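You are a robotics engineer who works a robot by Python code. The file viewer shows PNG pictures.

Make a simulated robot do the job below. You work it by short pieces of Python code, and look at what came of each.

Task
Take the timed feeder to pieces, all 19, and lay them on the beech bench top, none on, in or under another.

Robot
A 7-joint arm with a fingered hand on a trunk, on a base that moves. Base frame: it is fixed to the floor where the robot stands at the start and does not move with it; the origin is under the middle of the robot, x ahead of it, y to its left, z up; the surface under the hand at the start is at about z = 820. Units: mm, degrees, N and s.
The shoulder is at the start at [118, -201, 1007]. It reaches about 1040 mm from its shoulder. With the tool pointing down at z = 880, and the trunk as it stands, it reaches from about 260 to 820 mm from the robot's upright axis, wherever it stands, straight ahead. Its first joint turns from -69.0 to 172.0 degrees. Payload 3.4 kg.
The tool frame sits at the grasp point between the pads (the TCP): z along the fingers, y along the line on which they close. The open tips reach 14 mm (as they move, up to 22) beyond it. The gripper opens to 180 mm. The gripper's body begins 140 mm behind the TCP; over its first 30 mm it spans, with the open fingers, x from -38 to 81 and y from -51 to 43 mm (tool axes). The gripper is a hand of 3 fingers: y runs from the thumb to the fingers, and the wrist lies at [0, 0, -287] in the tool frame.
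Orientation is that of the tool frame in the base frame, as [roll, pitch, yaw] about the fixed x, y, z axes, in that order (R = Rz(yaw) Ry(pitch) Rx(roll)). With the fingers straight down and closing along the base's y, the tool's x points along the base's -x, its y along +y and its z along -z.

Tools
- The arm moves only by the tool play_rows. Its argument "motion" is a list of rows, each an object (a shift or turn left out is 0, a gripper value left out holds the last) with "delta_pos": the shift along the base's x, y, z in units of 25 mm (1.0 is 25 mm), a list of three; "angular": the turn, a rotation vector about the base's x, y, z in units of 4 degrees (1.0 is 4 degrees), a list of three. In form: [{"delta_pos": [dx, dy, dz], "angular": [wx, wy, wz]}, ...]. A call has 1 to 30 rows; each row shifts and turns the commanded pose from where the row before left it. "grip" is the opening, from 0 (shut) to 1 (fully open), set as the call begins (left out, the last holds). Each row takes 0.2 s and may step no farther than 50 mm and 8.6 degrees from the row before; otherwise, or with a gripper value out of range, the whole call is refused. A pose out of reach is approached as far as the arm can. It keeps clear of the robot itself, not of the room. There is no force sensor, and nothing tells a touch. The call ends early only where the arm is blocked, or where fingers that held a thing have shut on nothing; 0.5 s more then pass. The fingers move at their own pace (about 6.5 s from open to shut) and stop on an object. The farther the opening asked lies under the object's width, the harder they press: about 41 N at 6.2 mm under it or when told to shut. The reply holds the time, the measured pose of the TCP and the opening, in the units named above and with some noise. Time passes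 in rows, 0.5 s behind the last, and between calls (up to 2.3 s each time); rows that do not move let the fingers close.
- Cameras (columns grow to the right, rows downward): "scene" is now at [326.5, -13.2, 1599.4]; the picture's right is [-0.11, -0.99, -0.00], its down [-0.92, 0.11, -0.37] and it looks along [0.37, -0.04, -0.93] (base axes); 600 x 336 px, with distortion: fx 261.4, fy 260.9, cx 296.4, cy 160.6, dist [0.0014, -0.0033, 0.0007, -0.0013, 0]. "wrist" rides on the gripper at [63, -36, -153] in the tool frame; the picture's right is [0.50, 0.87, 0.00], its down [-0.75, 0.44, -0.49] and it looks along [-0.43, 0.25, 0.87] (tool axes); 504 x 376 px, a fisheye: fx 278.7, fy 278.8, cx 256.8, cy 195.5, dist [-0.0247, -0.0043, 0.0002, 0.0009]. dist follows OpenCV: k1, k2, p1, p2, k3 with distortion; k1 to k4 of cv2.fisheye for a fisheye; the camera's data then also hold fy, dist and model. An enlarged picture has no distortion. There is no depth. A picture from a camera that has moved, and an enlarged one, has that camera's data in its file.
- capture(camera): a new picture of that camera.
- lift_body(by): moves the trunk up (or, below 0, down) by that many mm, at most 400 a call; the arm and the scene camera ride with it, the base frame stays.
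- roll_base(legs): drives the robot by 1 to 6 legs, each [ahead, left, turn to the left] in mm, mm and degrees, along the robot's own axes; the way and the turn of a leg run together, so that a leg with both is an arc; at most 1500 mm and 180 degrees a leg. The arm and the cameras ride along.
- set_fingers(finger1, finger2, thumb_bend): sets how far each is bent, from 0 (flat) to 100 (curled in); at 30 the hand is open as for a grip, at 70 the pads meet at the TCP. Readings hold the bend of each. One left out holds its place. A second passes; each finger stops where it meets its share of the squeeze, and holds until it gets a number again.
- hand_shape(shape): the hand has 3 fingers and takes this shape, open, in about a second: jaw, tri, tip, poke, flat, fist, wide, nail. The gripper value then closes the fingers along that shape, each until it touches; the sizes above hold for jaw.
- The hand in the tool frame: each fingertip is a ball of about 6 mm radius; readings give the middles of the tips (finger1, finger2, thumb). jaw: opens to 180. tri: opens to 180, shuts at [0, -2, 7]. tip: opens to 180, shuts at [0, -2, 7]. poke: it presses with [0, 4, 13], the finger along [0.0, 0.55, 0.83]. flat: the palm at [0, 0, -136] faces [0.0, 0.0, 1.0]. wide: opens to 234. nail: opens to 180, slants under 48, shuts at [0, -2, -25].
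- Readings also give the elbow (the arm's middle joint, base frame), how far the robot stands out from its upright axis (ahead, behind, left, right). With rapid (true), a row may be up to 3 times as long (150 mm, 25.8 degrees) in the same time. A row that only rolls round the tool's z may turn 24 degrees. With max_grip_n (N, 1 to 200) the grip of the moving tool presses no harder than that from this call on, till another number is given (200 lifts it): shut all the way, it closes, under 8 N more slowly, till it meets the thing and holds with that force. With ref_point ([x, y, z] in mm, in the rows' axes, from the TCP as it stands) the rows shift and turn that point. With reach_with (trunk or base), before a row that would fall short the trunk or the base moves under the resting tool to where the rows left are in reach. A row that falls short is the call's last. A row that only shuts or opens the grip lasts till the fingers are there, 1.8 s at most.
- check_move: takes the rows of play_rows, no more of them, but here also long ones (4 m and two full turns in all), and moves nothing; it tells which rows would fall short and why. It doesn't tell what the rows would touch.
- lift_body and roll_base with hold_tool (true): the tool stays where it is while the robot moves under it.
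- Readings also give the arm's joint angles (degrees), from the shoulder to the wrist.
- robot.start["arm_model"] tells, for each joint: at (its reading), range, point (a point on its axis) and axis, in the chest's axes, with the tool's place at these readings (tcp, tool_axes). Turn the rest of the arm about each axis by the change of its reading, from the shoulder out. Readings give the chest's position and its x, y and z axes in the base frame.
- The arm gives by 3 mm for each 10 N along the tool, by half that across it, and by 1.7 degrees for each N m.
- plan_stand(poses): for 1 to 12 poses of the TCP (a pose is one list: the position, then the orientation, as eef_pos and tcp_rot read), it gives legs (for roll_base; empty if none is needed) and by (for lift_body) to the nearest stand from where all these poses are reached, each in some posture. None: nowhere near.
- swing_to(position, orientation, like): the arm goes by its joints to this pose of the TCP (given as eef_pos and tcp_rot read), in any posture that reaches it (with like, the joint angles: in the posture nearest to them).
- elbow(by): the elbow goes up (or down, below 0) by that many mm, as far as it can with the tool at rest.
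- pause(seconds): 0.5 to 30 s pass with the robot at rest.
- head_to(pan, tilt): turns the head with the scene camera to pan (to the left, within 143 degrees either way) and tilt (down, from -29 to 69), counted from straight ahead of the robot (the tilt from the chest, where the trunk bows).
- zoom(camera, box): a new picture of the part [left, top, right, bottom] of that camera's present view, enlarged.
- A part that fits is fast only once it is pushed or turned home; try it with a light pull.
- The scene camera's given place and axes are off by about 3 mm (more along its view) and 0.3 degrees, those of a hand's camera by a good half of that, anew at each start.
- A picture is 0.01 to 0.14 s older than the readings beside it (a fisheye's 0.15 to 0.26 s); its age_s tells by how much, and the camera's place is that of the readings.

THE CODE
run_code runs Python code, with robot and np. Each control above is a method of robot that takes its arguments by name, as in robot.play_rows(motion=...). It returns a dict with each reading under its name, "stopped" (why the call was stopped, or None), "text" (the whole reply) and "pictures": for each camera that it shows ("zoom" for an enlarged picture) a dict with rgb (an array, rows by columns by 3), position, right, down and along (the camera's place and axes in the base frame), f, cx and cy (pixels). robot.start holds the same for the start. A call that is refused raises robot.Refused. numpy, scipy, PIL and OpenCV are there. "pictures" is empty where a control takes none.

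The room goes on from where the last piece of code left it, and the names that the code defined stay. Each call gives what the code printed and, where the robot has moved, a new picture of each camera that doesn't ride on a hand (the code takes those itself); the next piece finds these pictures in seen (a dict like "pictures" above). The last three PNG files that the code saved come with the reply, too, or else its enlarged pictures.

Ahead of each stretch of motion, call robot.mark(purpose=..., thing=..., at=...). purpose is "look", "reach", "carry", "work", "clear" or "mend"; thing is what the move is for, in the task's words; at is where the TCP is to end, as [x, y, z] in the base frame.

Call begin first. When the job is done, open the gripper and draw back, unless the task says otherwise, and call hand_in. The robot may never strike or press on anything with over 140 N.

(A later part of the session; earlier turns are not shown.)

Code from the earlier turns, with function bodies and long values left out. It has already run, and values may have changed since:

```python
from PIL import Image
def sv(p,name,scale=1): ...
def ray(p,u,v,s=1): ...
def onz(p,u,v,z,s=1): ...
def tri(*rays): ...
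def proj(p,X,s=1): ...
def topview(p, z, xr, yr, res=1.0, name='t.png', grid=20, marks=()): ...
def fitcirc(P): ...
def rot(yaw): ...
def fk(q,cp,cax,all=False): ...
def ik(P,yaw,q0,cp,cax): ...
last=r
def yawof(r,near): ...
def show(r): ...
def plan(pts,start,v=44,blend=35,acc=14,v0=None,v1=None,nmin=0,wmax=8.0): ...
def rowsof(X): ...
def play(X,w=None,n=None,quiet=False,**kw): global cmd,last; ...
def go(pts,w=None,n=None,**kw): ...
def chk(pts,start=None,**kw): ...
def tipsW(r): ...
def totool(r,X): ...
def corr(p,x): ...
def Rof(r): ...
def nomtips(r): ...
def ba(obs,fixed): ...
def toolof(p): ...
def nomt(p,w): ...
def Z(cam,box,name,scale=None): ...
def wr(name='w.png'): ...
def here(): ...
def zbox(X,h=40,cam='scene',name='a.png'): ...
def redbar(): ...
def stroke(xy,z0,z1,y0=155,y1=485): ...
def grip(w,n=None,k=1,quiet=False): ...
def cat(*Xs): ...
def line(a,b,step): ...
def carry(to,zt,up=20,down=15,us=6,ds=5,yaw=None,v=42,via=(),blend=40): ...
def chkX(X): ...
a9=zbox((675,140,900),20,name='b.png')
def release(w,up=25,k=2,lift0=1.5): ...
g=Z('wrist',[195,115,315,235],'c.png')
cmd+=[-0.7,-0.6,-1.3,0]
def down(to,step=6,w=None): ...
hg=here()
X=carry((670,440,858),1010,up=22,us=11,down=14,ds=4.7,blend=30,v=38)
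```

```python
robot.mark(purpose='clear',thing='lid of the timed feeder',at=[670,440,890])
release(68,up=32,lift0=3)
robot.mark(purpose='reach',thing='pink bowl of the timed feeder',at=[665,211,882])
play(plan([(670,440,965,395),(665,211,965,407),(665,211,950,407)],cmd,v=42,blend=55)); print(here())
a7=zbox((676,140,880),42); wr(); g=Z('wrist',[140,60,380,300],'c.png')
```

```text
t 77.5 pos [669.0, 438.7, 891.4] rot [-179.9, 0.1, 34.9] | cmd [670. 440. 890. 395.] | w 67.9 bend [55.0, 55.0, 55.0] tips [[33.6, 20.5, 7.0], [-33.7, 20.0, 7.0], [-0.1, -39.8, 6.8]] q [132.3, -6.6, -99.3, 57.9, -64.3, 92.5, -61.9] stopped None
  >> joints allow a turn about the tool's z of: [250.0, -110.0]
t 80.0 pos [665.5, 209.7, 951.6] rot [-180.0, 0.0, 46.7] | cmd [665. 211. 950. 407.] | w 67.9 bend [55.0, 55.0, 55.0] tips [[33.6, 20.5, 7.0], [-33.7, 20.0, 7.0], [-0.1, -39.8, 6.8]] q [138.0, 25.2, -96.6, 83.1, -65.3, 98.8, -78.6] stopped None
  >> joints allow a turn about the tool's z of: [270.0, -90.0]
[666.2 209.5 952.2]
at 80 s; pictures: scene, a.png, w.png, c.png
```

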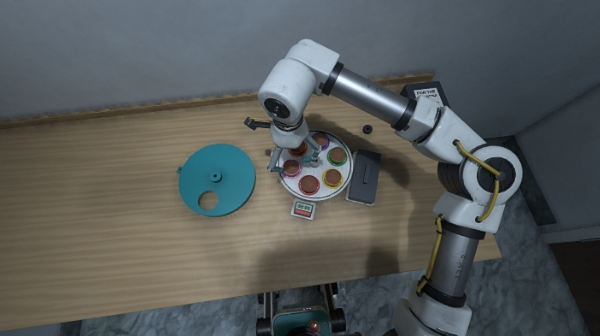

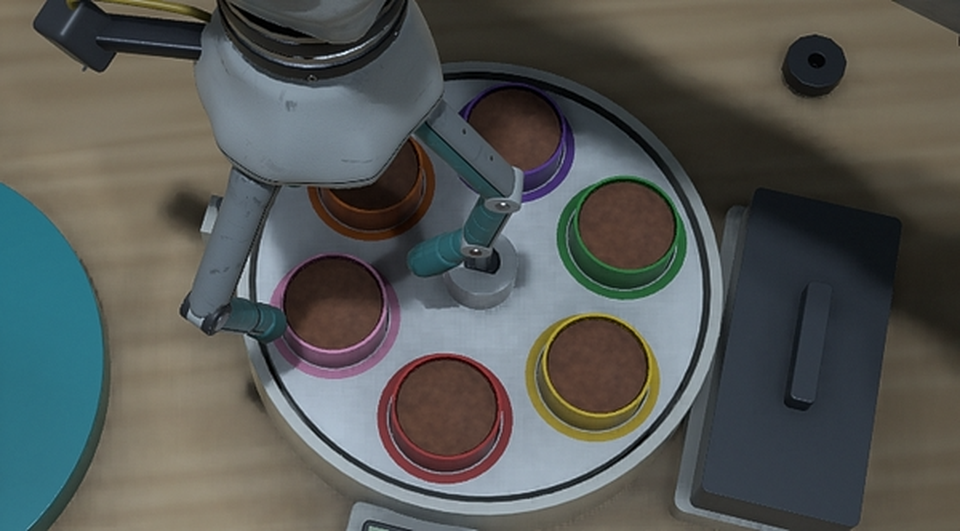

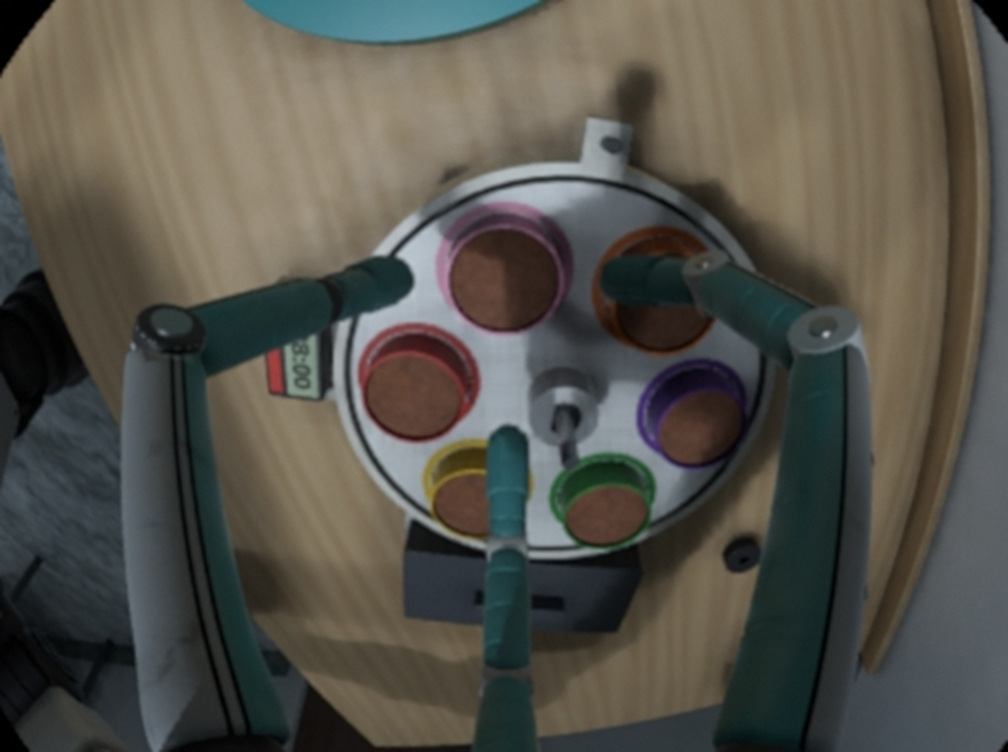

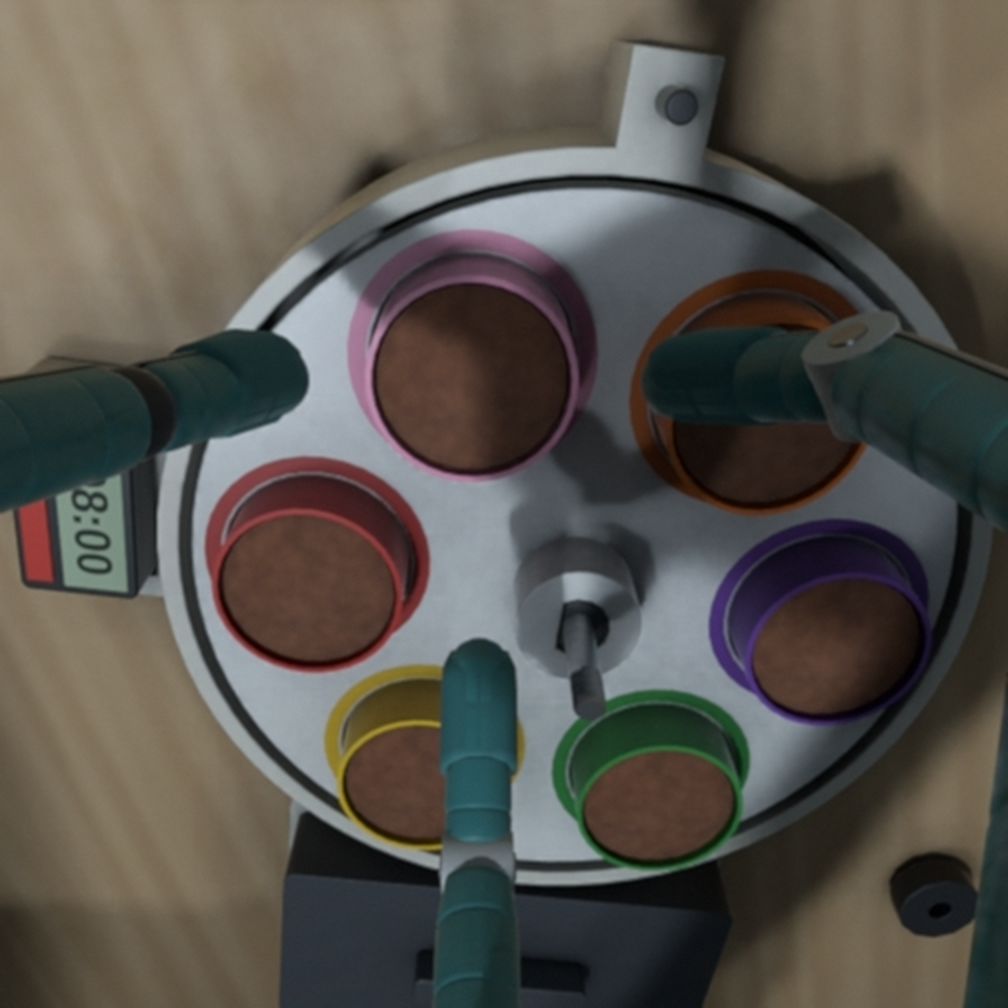

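```python
sc=a7; gc=g
for nm,(u1,u2) in dict(pink=((334,303),(473,377)),red=((447,406),(308,588)),green=((626,224),(659,807)),purple=((516,129),(838,648)),pinkring=((333,315),(473,352)),redring=((445,418),(317,556)),greenring=((622,237),(650,765))).items():
    print(nm,tri(ray(sc,*u1,1.6),ray(gc,*u2,2)))
h1=Z('wrist',[250,180,310,240],'c.png')
i1=topview(sc,884,(560,790),(20,260),0.4,None); i2=topview(gc,884,(560,790),(20,260),0.4,None)
Image.fromarray(np.hstack([i1,i2])).save('t.png')
# finger joints: wrist picture rays cut with the finger's plane
wp=wr(None); t_,R_=toolof(wp['raw'])
def fpt(p,u,v,ang,off,s=2):
    o,d=ray(p,u,v,s); o=(o-t_)@R_; d=d@R_; er=np.array([np.cos(np.radians(ang)),np.sin(np.radians(ang)),0]); n=np.cross([0,0,1],er)
    n=n*np.sign(o@n); X=o+d*(off-o@n)/(d@n); return round(X@er,1),round(X[2],1)
print('tip',fpt(wp,620,280,30,0),'distal joint',fpt(wp,704,265,30,8),'mid joint',fpt(wp,823,328,30,10),'thumb mid',fpt(wp,170,325,-90,10))
zbox((676,140,880),14,name='b.png')
```

```text
pink (array([665.2, 210. , 883.7]), [0.8, 0.8])
red (array([609.9, 164.5, 883.8]), [0.7, 0.7])
green (array([688.3,  69.5, 885.7]), [0.5, 0.5])
purple (array([743.8, 113.7, 884.5]), [0.2, 0.2])
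pinkring (array([665.3, 210.9, 867.2]), [0.7, 0.7])
redring (array([609.5, 164.6, 866.1]), [0.8, 0.8])
greenring (array([688.9,  68.8, 866.6]), [0.2, 0.2])
tip (np.float64(39.9), np.float64(7.8)) distal joint (np.float64(59.8), np.float64(-29.0)) mid joint (np.float64(66.7), np.float64(-78.3)) thumb mid (np.float64(69.4), np.float64(-79.8))
at 80 s; pictures: c.png, t.png, b.png
```

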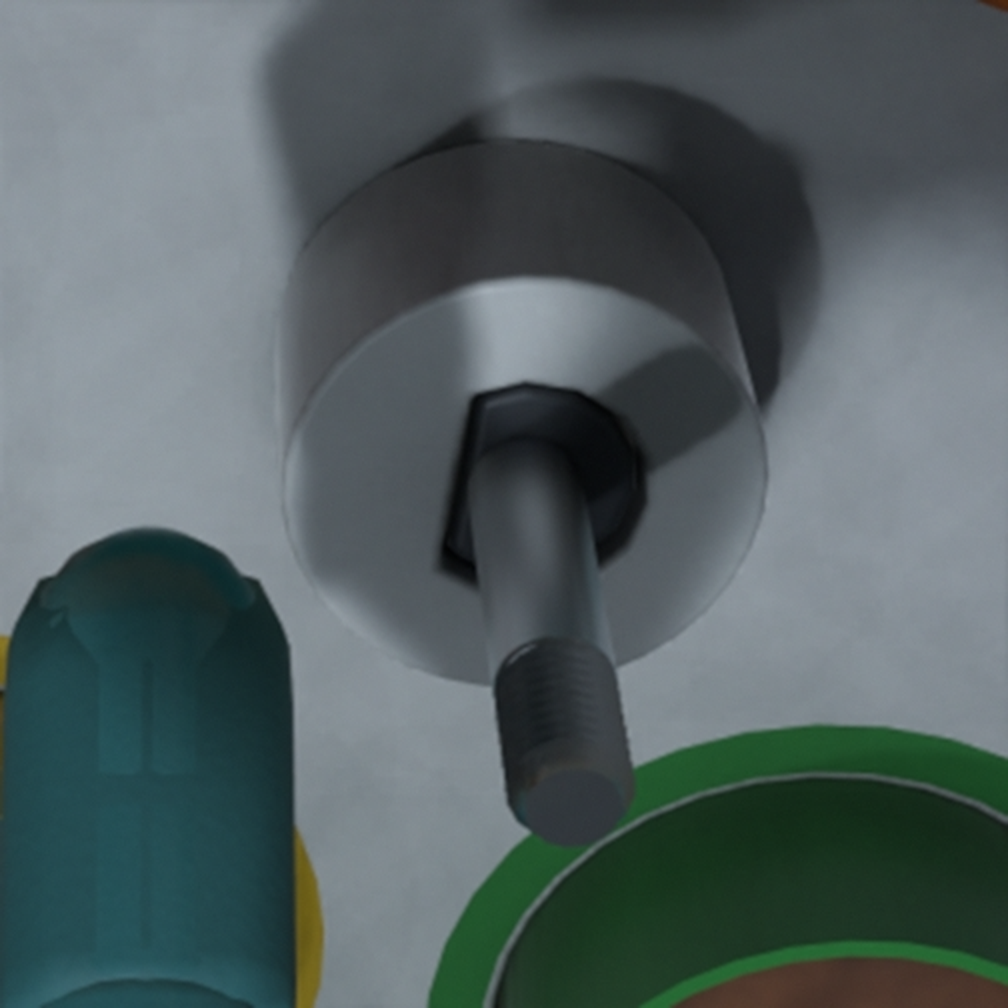

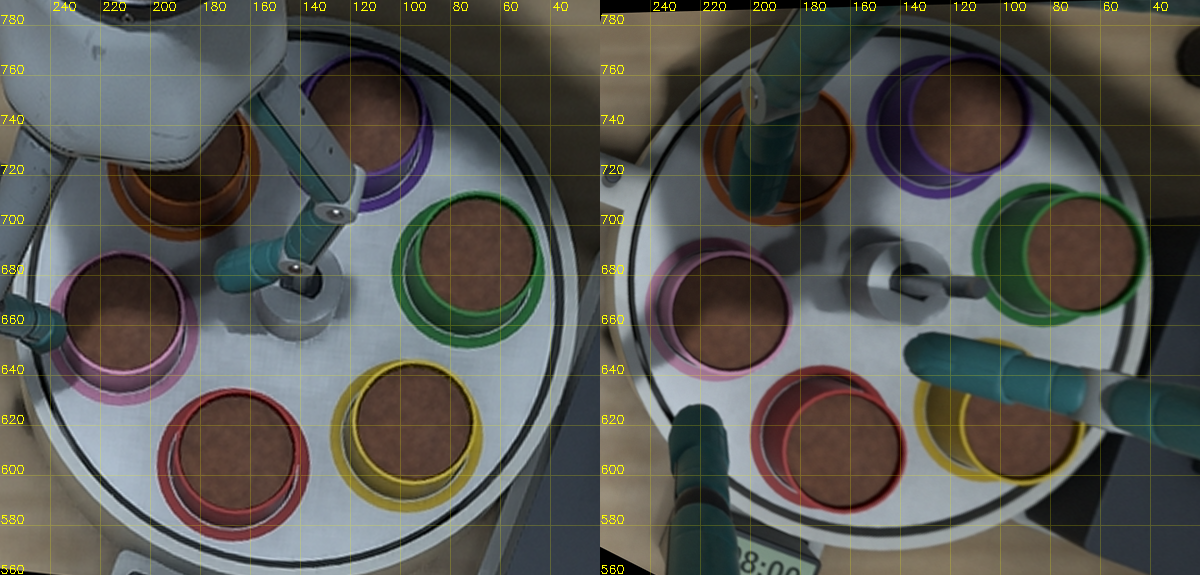

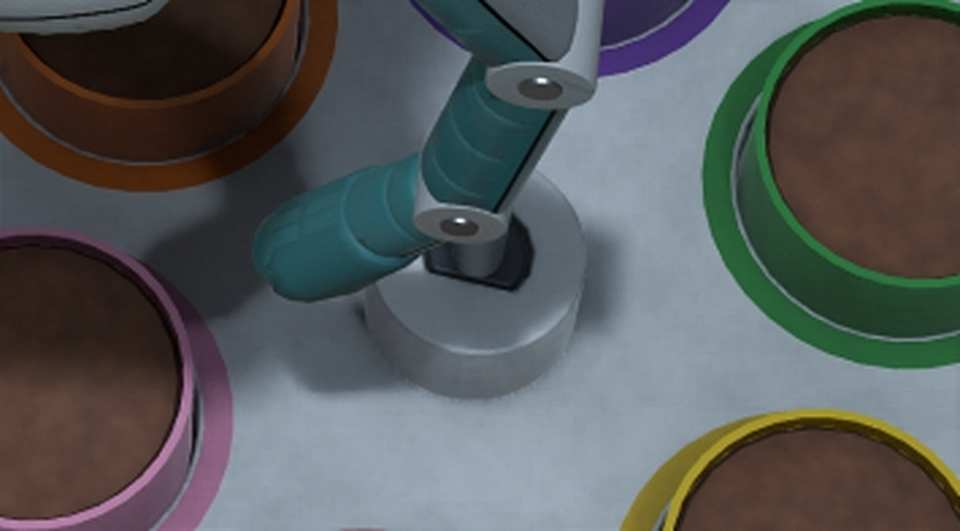

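```python
CUP=dict(pink=(665.3,210.3),red=(609.9,164.5),yellow=(622,94.3),green=(688.7,69),purple=(743.8,114),orange=(732,184.8))
cmd+=[0.3,-0.8,1.3,0]
B=np.array([665.3,210.3,904,407]); E=np.array([665.3,210.3,883,407])
play(cat(plan([B],cmd,v=24,v0=12,v1=8),line(B,E,5.3))); h=here(); print(h)
assert h[2]<885.5
grip(0,n=12); print(here())
assert 43<last['grip_width']<53
robot.mark(purpose='carry',thing='pink bowl of the timed feeder',at=[665,210,930])
play(cat(line(cmd,cmd+[0,0,20,0],5),line(cmd+[0,0,20,0],cmd+[0,0,47,0],9))); print(here())
a7=zbox((665,210,900),18); g=Z('wrist',[175,85,335,245],'c.png')
```

```text
t 82.0 pos [664.3, 209.1, 883.7] rot [-180.0, 0.1, 46.7] | cmd [665.3 210.3 883.  407. ] | w 67.9 bend [55.0, 55.0, 55.0] tips [[33.6, 20.5, 7.0], [-33.7, 20.0, 7.0], [-0.1, -39.8, 6.8]] q [132.8, 26.7, -98.8, 88.6, -69.4, 92.8, -76.2] stopped None
  >> joints allow a turn about the tool's z of: [270.0, -90.0]
[665.  209.1 882.8]
t 83.6 pos [664.1, 209.0, 883.9] rot [-180.0, 0.0, 46.7] | cmd [665.3 210.3 883.  407. ] | w 46.4 bend [61.0, 60.0, 60.0] tips [[24.3, 14.1, 6.2], [-25.4, 14.9, 7.6], [0.0, -27.1, 6.6]] q [132.8, 26.7, -98.8, 88.6, -69.4, 92.7, -76.2] stopped None
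  >> joints allow a turn about the tool's z of: [270.0, -90.0]
[664.1 209.7 883.3]
t 85.5 pos [665.6, 210.5, 929.2] rot [-180.0, 0.0, 46.7] | cmd [665.3 210.3 930.  407. ] | w 46.2 bend [61.0, 60.0, 60.0] tips [[24.3, 14.1, 6.2], [-25.9, 15.4, 7.2], [0.0, -27.1, 6.6]] q [135.6, 25.7, -96.6, 85.1, -67.1, 97.1, -77.5] stopped None
  >> joints allow a turn about the tool's z of: [270.0, -90.0]
[665.  211.  929.3]
at 85 s; pictures: scene, a.png, c.png
```

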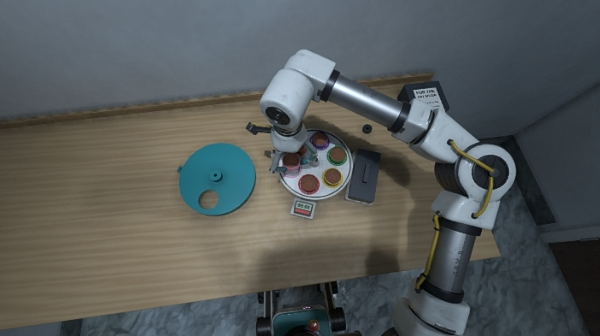

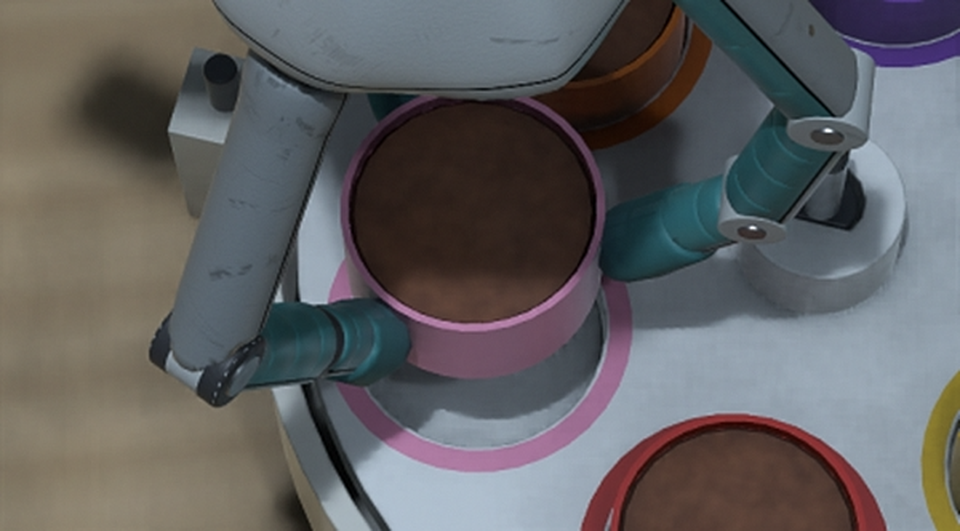

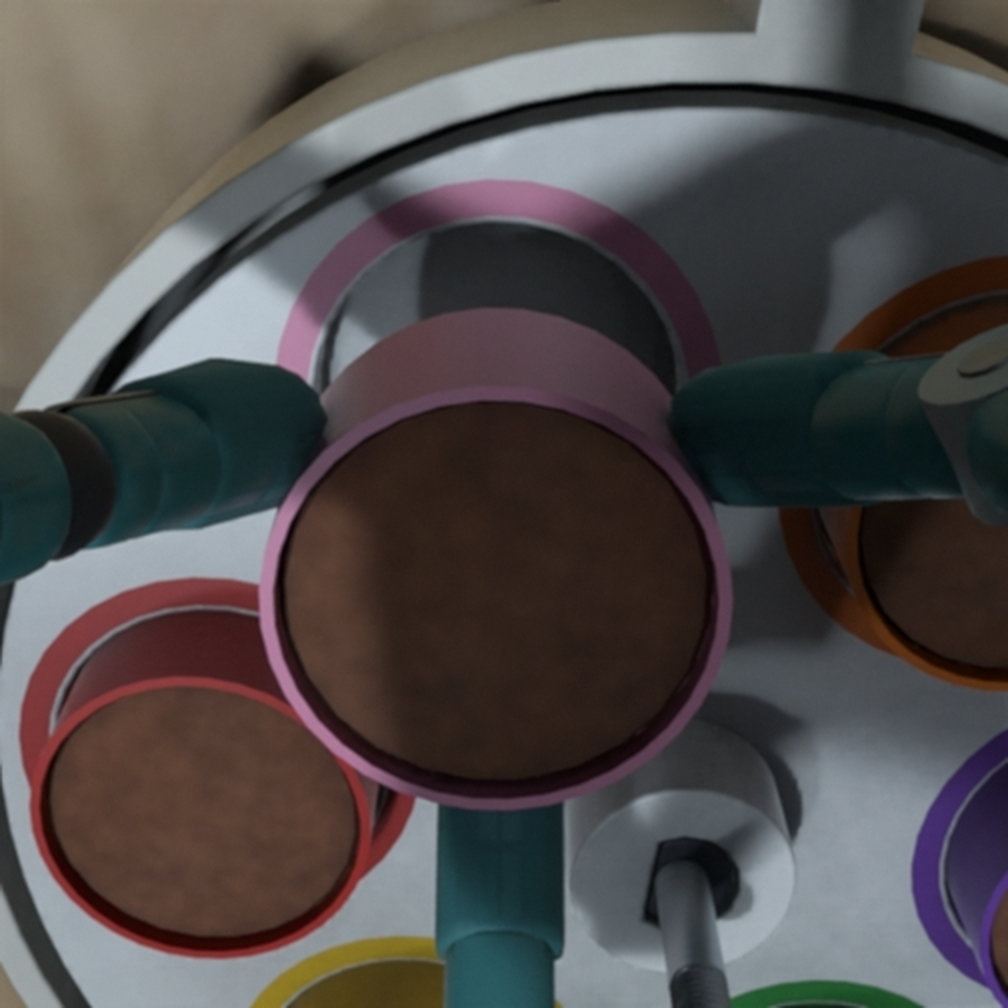

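```python
def height(p,top,bot,zt,s):
    T=onz(p,*top,zt,s); o,d=ray(p,*bot,s); k=((T-o)[:2]@d[:2])/(d[:2]@d[:2]); return zt-(o+k*d)[2]
hs=[height(a7,(474,331),(474,378),930,1.6),height(g,(497,387),(497,308),930,2)];print(hs)
zc=818.5+np.mean(hs)-0.7-2
X=carry((410,470,zc),945,up=0,down=12,ds=4,blend=40,v=40)
if chkX(X):
    robot.mark(purpose='carry',thing='pink bowl of the timed feeder',at=[410,470,zc])
    play(X); print(here())
    a7=zbox((410,470,830),25); g=Z('wrist',[175,85,335,245],'c.png')
```

```text
[np.float64(26.3035711346198), np.float64(27.65178615859986)]
17 rows: every row is in reach
t 89.8 pos [410.2, 469.3, 842.9] rot [179.9, 0.0, 46.7] | cmd [410.  470.  842.8 407. ] | w 46.7 bend [61.0, 60.0, 60.0] tips [[24.3, 12.2, 7.0], [-25.9, 15.4, 7.2], [0.0, -27.1, 6.6]] q [140.8, -10.7, -95.5, 95.3, -59.8, 77.2, -36.0] stopped None
  >> joints allow a turn about the tool's z of: [230.0, -140.0]
[409.9 469.8 843.6]
at 90 s; pictures: scene, a.png, c.png
```

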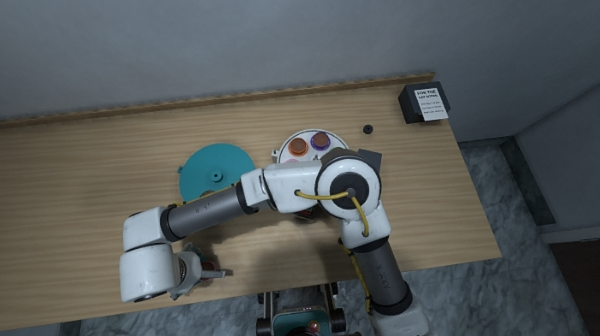

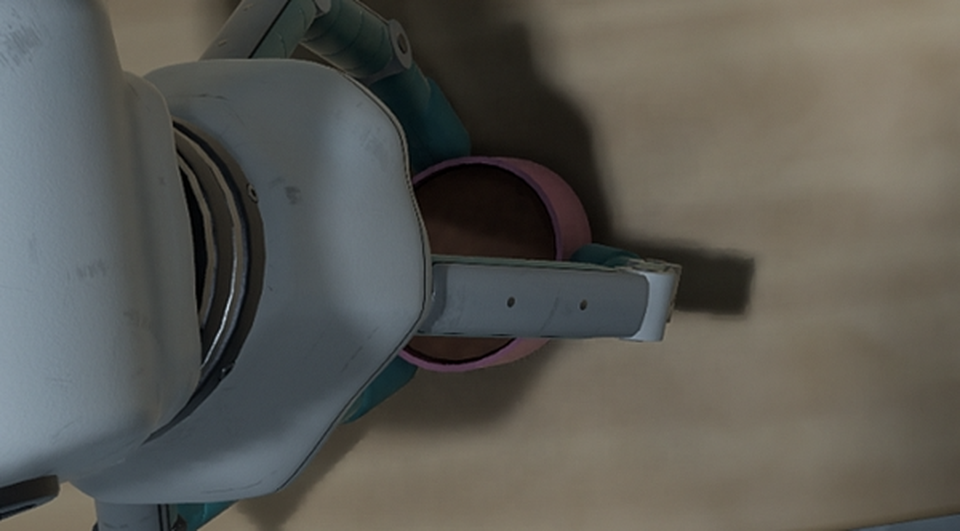

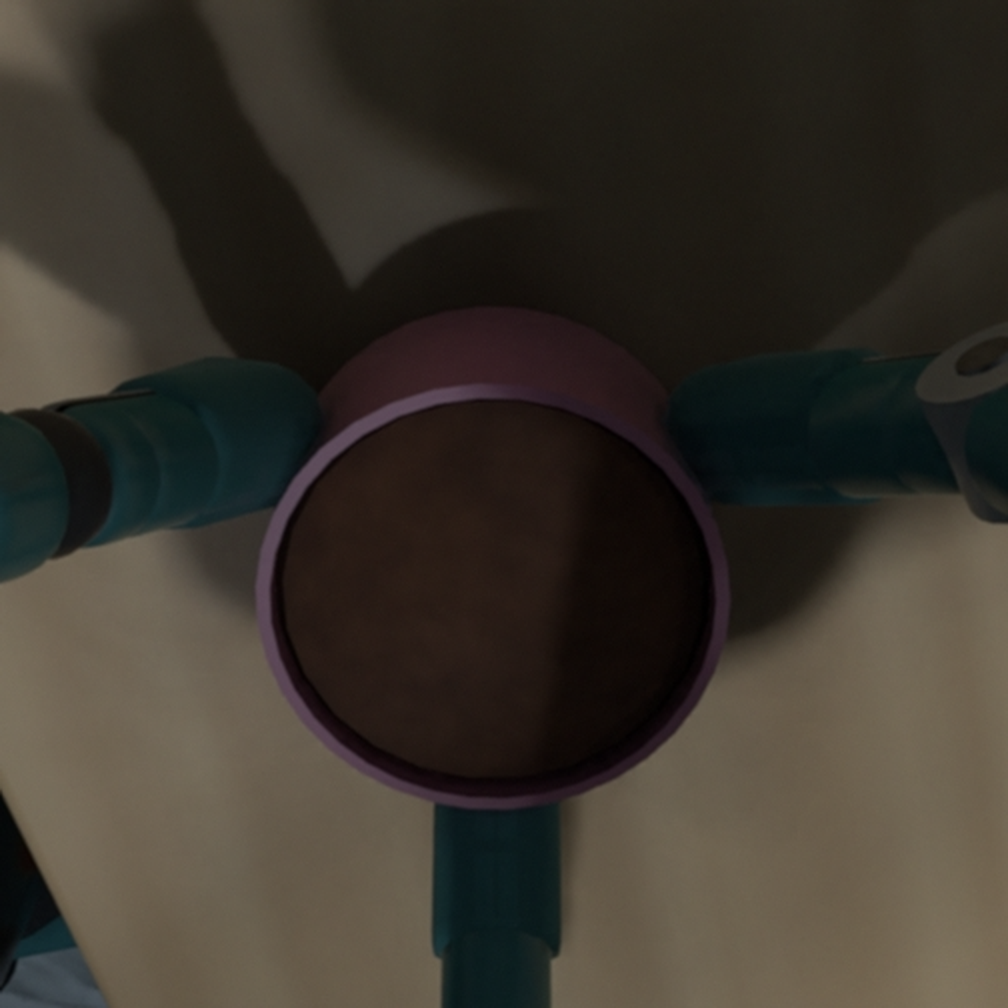

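```python
def reach(E,zt,slow=20,step=5.3,w=None,blend=55,nmin=0):
    E=np.array(E,float);B=E+[0,0,slow,0]
    X=plan([(cmd[0],cmd[1],zt,cmd[3]),(E[0],E[1],zt,E[3]),B],cmd,v=42,blend=blend,v1=8,acc=12,nmin=nmin)
    if slow>0: X=cat(X,line(B,E,step))
    assert chkX(X)
    play(X,w=w); h=here(); print('at',h); 
    assert abs(h[2]-E[2])<3,'held up'
    return h
def clear(thing,w,up=25,lift0=0):
    robot.mark(purpose='clear',thing=thing,at=[float(x) for x in cmd[:3]+[0,0,up]]); release(w,up=up,lift0=lift0)
def cup(nm,yaw,to,zr,zt):
    th=nm+' bowl of the timed feeder'; x,y=CUP[nm]
    robot.mark(purpose='reach',thing=th,at=[x,y,883])
    reach((x,y,883,yaw),zr)
    grip(0,n=12); assert 43<last['grip_width']<52
    X=carry((*to,842.3),zt,up=15,us=5,down=12,ds=4,blend=30,v=40); assert chkX(X)
    robot.mark(purpose='carry',thing=th,at=[*to,842.3])
    play(X); print(here()); assert 43<last['grip_width']<52
    Z('wrist',[175,85,335,245],'c.png',1)
    clear(th,68)
clear('pink bowl of the timed feeder',68,lift0=-0.5)
cup('red',391.5,(410,385),925,935)
a7=zbox((480,380,830),45)
```

```text
t 92.1 pos [409.0, 468.3, 867.3] rot [179.9, 0.0, 46.7] | cmd [410.  470.  867.8 407. ] | w 68.3 bend [55.0, 55.0, 54.0] tips [[34.8, 19.5, 7.1], [-34.4, 20.0, 7.1], [-0.1, -41.0, 7.5]] q [142.0, -10.0, -93.5, 94.3, -58.4, 79.5, -36.7] stopped None
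  >> joints allow a turn about the tool's z of: [230.0, -140.0]
18 rows: every row is in reach
t 96.2 pos [610.1, 163.9, 882.1] rot [179.9, -0.2, 31.6] | cmd [609.9 164.5 883.  391.5] | w 68.4 bend [55.0, 55.0, 54.0] tips [[34.8, 19.5, 7.1], [-34.4, 20.0, 7.1], [-0.1, -41.0, 7.5]] q [136.5, 35.7, -100.7, 102.1, -67.8, 91.0, -57.3] stopped None
  >> joints allow a turn about the tool's z of: [250.0, -120.0]
at [610.5 164.2 882. ]
t 97.9 pos [610.0, 164.1, 881.8] rot [179.9, -0.1, 31.5] | cmd [609.9 164.5 883.  391.5] | w 46.9 bend [60.0, 60.0, 60.0] tips [[23.6, 13.9, 6.3], [-24.6, 14.8, 7.3], [0.4, -27.4, 5.9]] q [136.5, 35.7, -100.8, 102.1, -67.8, 91.0, -57.3] stopped None
  >> joints allow a turn about the tool's z of: [250.0, -120.0]
19 rows: every row is in reach
t 102.0 pos [410.3, 385.2, 842.3] rot [179.9, -0.1, 31.6] | cmd [410.  385.  842.3 391.5] | w 46.2 bend [60.0, 60.0, 60.0] tips [[24.3, 16.6, 7.3], [-26.1, 15.7, 6.7], [0.1, -27.3, 6.0]] q [142.7, 1.2, -97.7, 109.6, -60.0, 73.9, -20.1] stopped None
  >> joints allow a turn about the tool's z of: [210.0, -160.0]
[410.6 385.2 842.6]
t 104.4 pos [410.2, 385.9, 866.7] rot [179.9, -0.2, 31.5] | cmd [410.  385.  867.3 391.5] | w 68.5 bend [55.0, 55.0, 55.0] tips [[33.5, 19.6, 7.5], [-35.7, 19.9, 6.9], [0.3, -39.8, 7.0]] q [143.9, 2.0, -95.6, 108.4, -58.0, 76.4, -21.0] stopped None
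  >> joints allow a turn about the tool's z of: [210.0, -160.0]
at 104 s; pictures: scene, c.png, a.png
```

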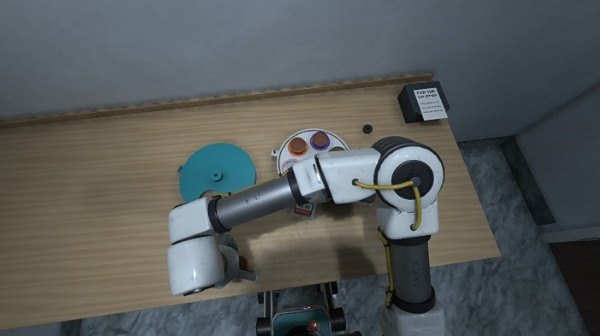

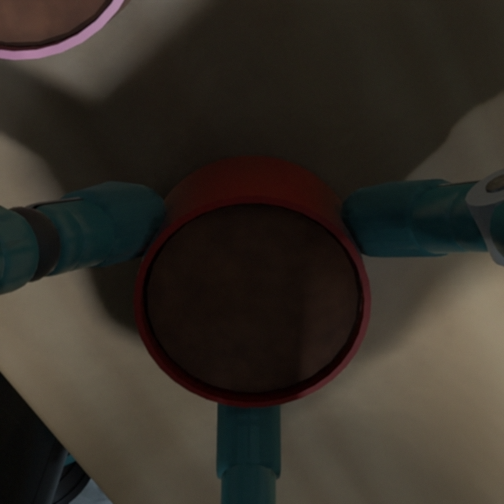

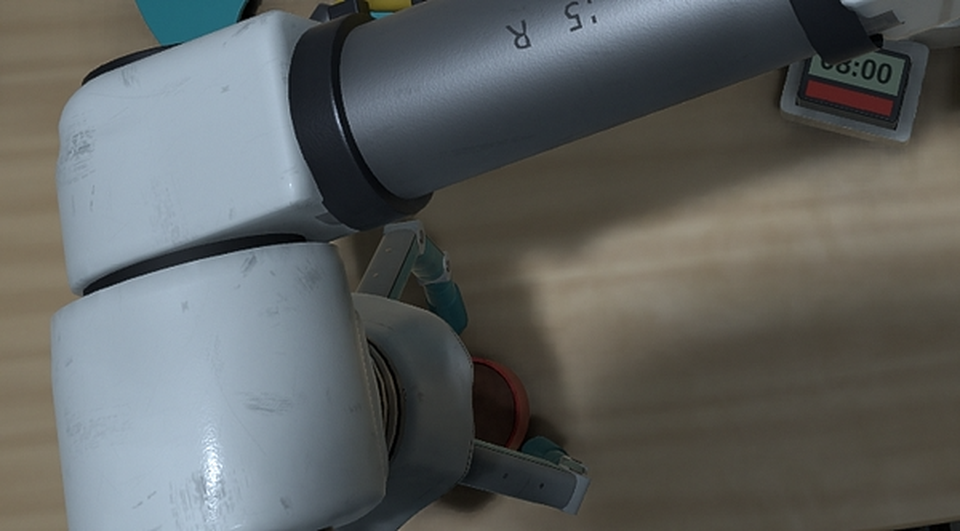

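```python
def foodpos(xy):
    p=zbox((*xy,884),14,name=None); im=topview(p,882,(xy[0]-32,xy[0]+32),(xy[1]-32,xy[1]+32),0.25,None,grid=0,marks=[(*xy,25)]); return im
Image.fromarray(np.hstack([foodpos(CUP[k]) for k in('orange','purple')])).save('t.png')
p=zbox((*CUP['purple'],884),14,name=None); im=topview(p,882,(712,776),(82,146),0.25,None,grid=0).astype(int)
m=(im[...,0]>im[...,2]*1.3); ii,jj=np.nonzero(m); pc=np.array([776-ii.mean()*.25,146-jj.mean()*.25]); print(pc)
assert np.linalg.norm(pc-CUP['purple'])<3
cup('orange',391.5,(492,470),935,940)
cup('yellow',407.5,(410,300),940,940)
```

```text
[745.2 113.7]
18 rows: every row is in reach
t 108.6 pos [732.8, 183.5, 881.8] rot [179.9, -0.1, 31.6] | cmd [732.  184.8 883.  391.5] | w 68.5 bend [55.0, 55.0, 55.0] tips [[33.5, 19.6, 7.5], [-35.7, 19.9, 6.9], [0.3, -39.8, 7.0]] q [133.1, 25.2, -103.2, 76.3, -69.0, 92.6, -72.7] stopped None
  >> joints allow a turn about the tool's z of: [260.0, -100.0]
at [732.5 183.3 881.7]
t 110.3 pos [732.8, 183.7, 881.7] rot [179.9, -0.1, 31.6] | cmd [732.  184.8 883.  391.5] | w 45.6 bend [60.0, 60.0, 60.0] tips [[23.5, 16.1, 6.9], [-25.4, 15.2, 6.8], [0.7, -27.1, 6.1]] q [133.1, 25.2, -103.2, 76.3, -69.0, 92.6, -72.7] stopped None
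  >> joints allow a turn about the tool's z of: [260.0, -100.0]
21 rows: every row is in reach
t 115.1 pos [492.6, 468.2, 842.4] rot [-179.9, -0.3, 31.5] | cmd [492.  470.  842.3 391.5] | w 45.8 bend [60.0, 60.0, 60.0] tips [[24.6, 15.6, 7.6], [-24.5, 16.2, 7.4], [0.2, -25.7, 5.5]] q [138.0, -8.0, -99.3, 86.8, -60.8, 79.4, -32.0] stopped None
  >> joints allow a turn about the tool's z of: [230.0, -140.0]
[492.4 468.8 842.5]
t 117.6 pos [492.2, 469.1, 866.5] rot [-179.9, -0.2, 31.5] | cmd [492.  470.  867.3 391.5] | w 67.9 bend [55.0, 55.0, 55.0] tips [[34.8, 19.1, 7.1], [-33.4, 20.9, 7.3], [0.0, -40.5, 6.7]] q [139.4, -7.6, -97.5, 85.6, -59.5, 81.7, -32.8] stopped None
  >> joints allow a turn about the tool's z of: [230.0, -140.0]
19 rows: every row is in reach
t 122.3 pos [623.4, 91.9, 882.3] rot [-179.9, -0.2, 47.5] | cmd [622.   94.3 883.  407.5] | w 67.9 bend [55.0, 55.0, 55.0] tips [[34.8, 19.1, 7.1], [-33.4, 20.9, 7.3], [0.0, -40.5, 6.7]] q [133.2, 45.1, -97.0, 102.3, -71.6, 96.2, -80.5] stopped None
  >> joints allow a turn about the tool's z of: [270.0, -90.0]
at [623.7  92.1 881.8]
t 124.1 pos [623.5, 94.1, 882.2] rot [-179.9, -0.1, 47.5] | cmd [622.   94.3 883.  407.5] | w 47.6 bend [62.0, 59.0, 59.0] tips [[20.8, 11.4, 5.7], [-26.6, 16.1, 6.4], [0.3, -29.4, 6.4]] q [133.2, 45.0, -97.0, 102.3, -71.6, 96.2, -80.4] stopped None
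  >> joints allow a turn about the tool's z of: [270.0, -90.0]
19 rows: every row is in reach
t 128.2 pos [410.9, 300.0, 842.5] rot [-179.9, -0.2, 47.4] | cmd [410.  300.  842.3 407.5] | w 47.0 bend [63.0, 59.0, 59.0] tips [[19.0, 11.4, 6.2], [-27.1, 15.5, 7.4], [0.7, -30.1, 7.1]] q [140.4, 14.3, -96.4, 121.3, -63.0, 76.5, -35.7] stopped None
  >> joints allow a turn about the tool's z of: [230.0, -140.0]
[411.7 299.9 843.2]
t 130.6 pos [410.1, 300.8, 865.3] rot [-179.9, -0.1, 47.5] | cmd [410.  300.  867.3 407.5] | w 66.0 bend [55.0, 55.0, 56.0] tips [[34.1, 20.7, 7.9], [-34.5, 19.9, 6.3], [0.4, -39.9, 7.5]] q [141.6, 14.9, -94.2, 120.1, -60.5, 78.8, -36.6] stopped None
  >> joints allow a turn about the tool's z of: [230.0, -150.0]
at 131 s; pictures: scene, t.png, c.png
```

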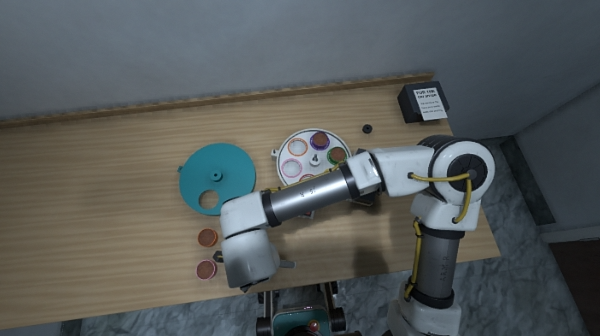

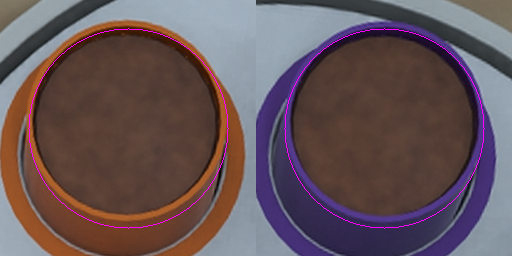

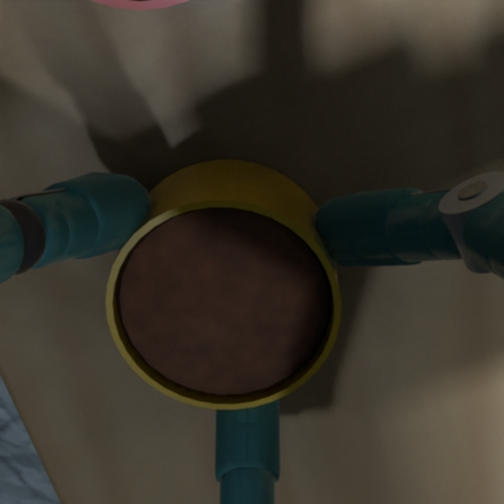

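```python
p=zbox((700,120,880),30,name=None)
topview(p,884,(600,800),(10,260),0.3,'t.png',marks=[(*CUP[k],25) for k in('green','purple')]+[(677,139.5,16.5)]);
```

```text
at 131 s; pictures: t.png
```

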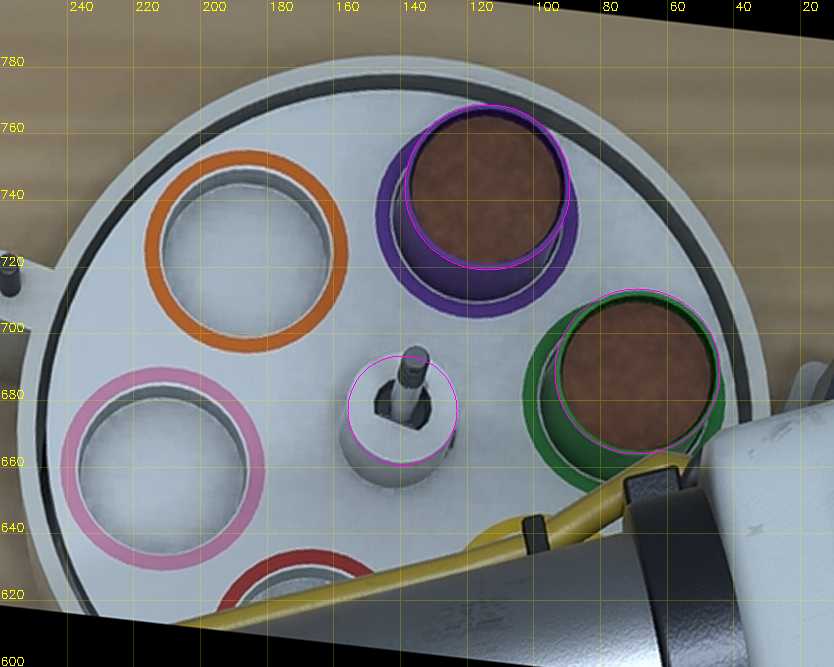

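```python
cmd+=[0.6,-0.5,-0.7,0]
cup('purple',407.5,(492,385),965,972)
cup('green',407.5,(492,300),965,972)
a7=zbox((660,140,870),42); wr()
```

```text
20 rows: every row is in reach
t 134.9 pos [744.0, 112.8, 883.7] rot [-179.9, -0.1, 47.5] | cmd [743.8 114.  883.  407.5] | w 66.0 bend [55.0, 55.0, 56.0] tips [[34.1, 20.7, 7.9], [-34.5, 19.9, 6.3], [0.4, -39.9, 7.5]] q [131.1, 32.8, -99.8, 76.9, -73.0, 96.1, -94.2] stopped None
  >> joints allow a turn about the tool's z of: [280.0, -70.0]
at [744.5 113.7 883.2]
t 136.4 pos [744.0, 112.9, 883.8] rot [-179.9, -0.1, 47.5] | cmd [743.8 114.  883.  407.5] | w 45.1 bend [60.0, 59.0, 60.0] tips [[24.3, 13.9, 6.6], [-25.9, 15.7, 7.1], [0.2, -27.0, 7.9]] q [131.1, 32.8, -99.8, 76.9, -73.0, 96.1, -94.2] stopped None
  >> joints allow a turn about the tool's z of: [280.0, -70.0]
23 rows: every row is in reach
t 141.3 pos [491.8, 386.1, 842.8] rot [-179.9, -0.1, 47.5] | cmd [492.  385.  842.3 407.5] | w 45.1 bend [61.0, 59.0, 60.0] tips [[22.9, 14.4, 7.4], [-27.8, 14.9, 7.1], [0.2, -27.0, 7.9]] q [134.4, 4.2, -97.1, 99.7, -65.7, 81.2, -45.7] stopped None
  >> joints allow a turn about the tool's z of: [250.0, -130.0]
[492.4 386.5 843.6]
t 143.8 pos [493.6, 385.6, 867.1] rot [-179.9, -0.1, 47.5] | cmd [492.  385.  867.3 407.5] | w 68.0 bend [55.0, 55.0, 55.0] tips [[35.6, 20.4, 6.7], [-34.4, 19.8, 7.2], [0.6, -40.2, 7.2]] q [135.7, 4.6, -95.3, 98.6, -64.0, 83.4, -46.5] stopped None
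  >> joints allow a turn about the tool's z of: [240.0, -130.0]
19 rows: every row is in reach
t 148.0 pos [688.9, 69.4, 885.3] rot [180.0, -0.1, 47.5] | cmd [688.7  69.  883.  407.5] | w 68.1 bend [55.0, 55.0, 55.0] tips [[35.6, 20.4, 6.7], [-34.4, 19.8, 7.2], [0.6, -40.2, 7.2]] q [132.2, 42.9, -98.2, 89.9, -73.7, 97.4, -90.9] stopped None
  >> joints allow a turn about the tool's z of: [270.0, -80.0]
at [689.4  69.1 884.5]
t 149.7 pos [688.6, 69.9, 882.7] rot [-179.9, -0.1, 47.5] | cmd [688.7  69.  883.  407.5] | w 46.8 bend [62.0, 59.0, 60.0] tips [[22.7, 12.4, 5.9], [-25.8, 16.2, 6.9], [0.3, -27.5, 6.2]] q [132.0, 42.9, -98.2, 90.0, -73.7, 97.3, -90.8] stopped None
  >> joints allow a turn about the tool's z of: [270.0, -80.0]
21 rows: every row is in reach
t 154.3 pos [492.5, 300.1, 842.9] rot [-179.9, -0.1, 47.5] | cmd [492.  300.  842.3 407.5] | w 46.2 bend [62.0, 59.0, 60.0] tips [[21.5, 12.9, 7.0], [-25.8, 16.2, 6.9], [0.3, -27.5, 6.2]] q [135.7, 17.0, -97.5, 111.1, -66.4, 81.8, -47.0] stopped None
  >> joints allow a turn about the tool's z of: [240.0, -130.0]
[493.1 300.2 843. ]
t 156.6 pos [492.9, 301.1, 867.0] rot [-179.9, -0.2, 47.4] | cmd [492.  300.  867.3 407.5] | w 68.0 bend [55.0, 55.0, 55.0] tips [[33.9, 20.3, 7.1], [-34.8, 20.7, 6.5], [0.5, -39.6, 6.3]] q [137.1, 17.4, -95.6, 109.8, -64.3, 84.1, -47.9] stopped None
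  >> joints allow a turn about the tool's z of: [240.0, -130.0]
at 157 s; pictures: scene, c.png, a.png, w.png
```

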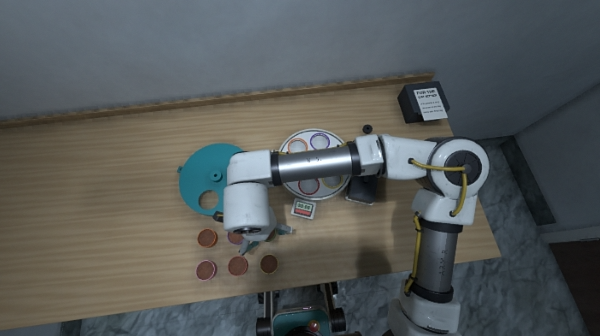

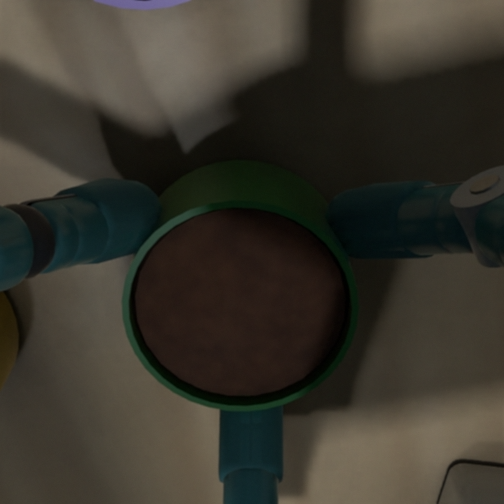

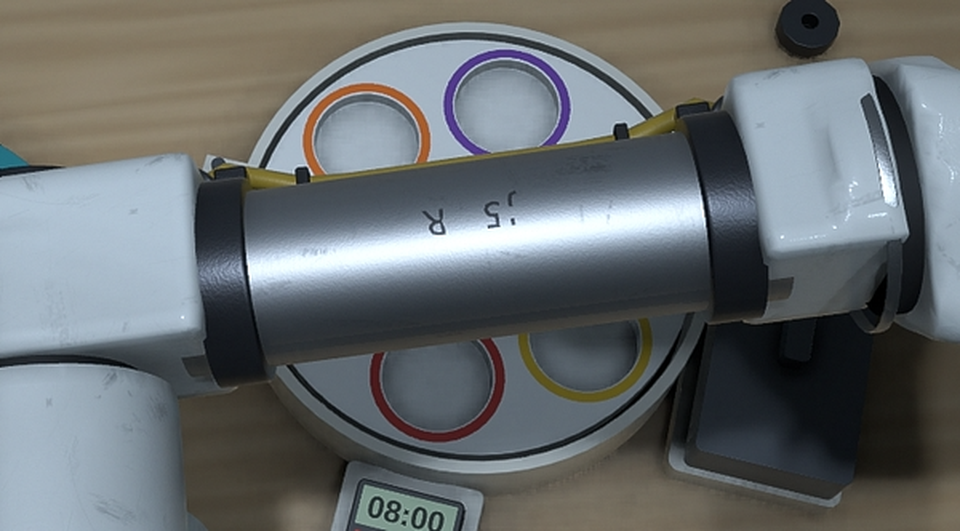

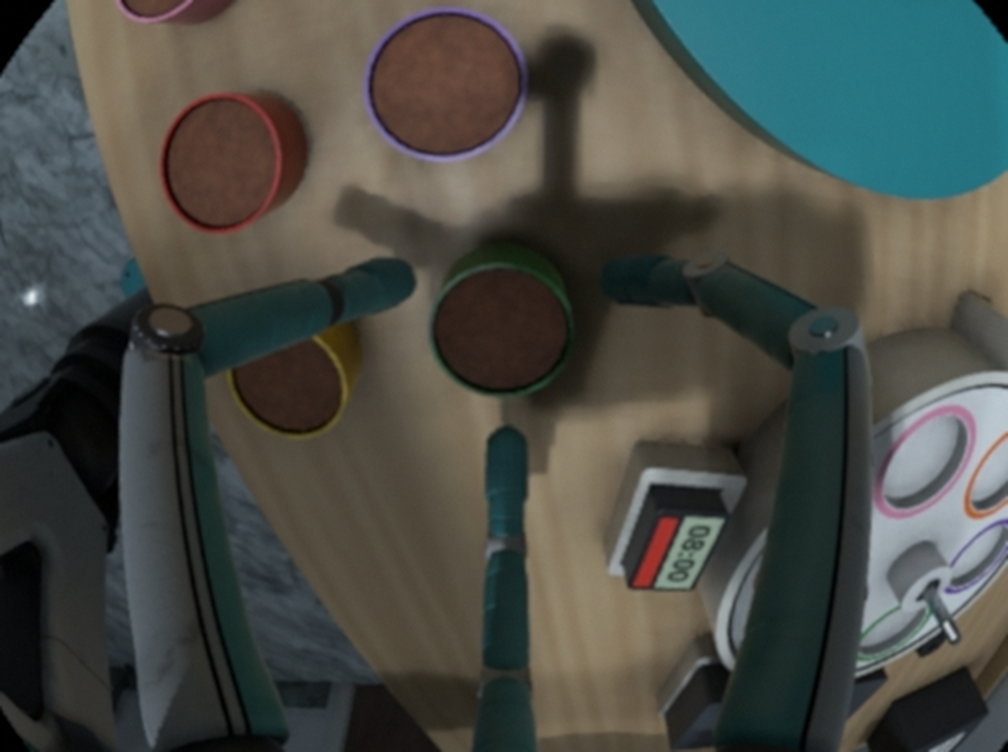

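```python
ts=zbox((542,189,850),14,name='a.png'); tw=zbox((542,189,850),50,'wrist','c.png')
i1=topview(ts,857,(495,595),(140,240),0.2,None,10); i2=topview(tw,857,(495,595),(140,240),0.2,None,10)
Image.fromarray(np.hstack([i1,i2])).save('t.png')
```

```text
at 157 s; pictures: a.png, c.png, t.png
```

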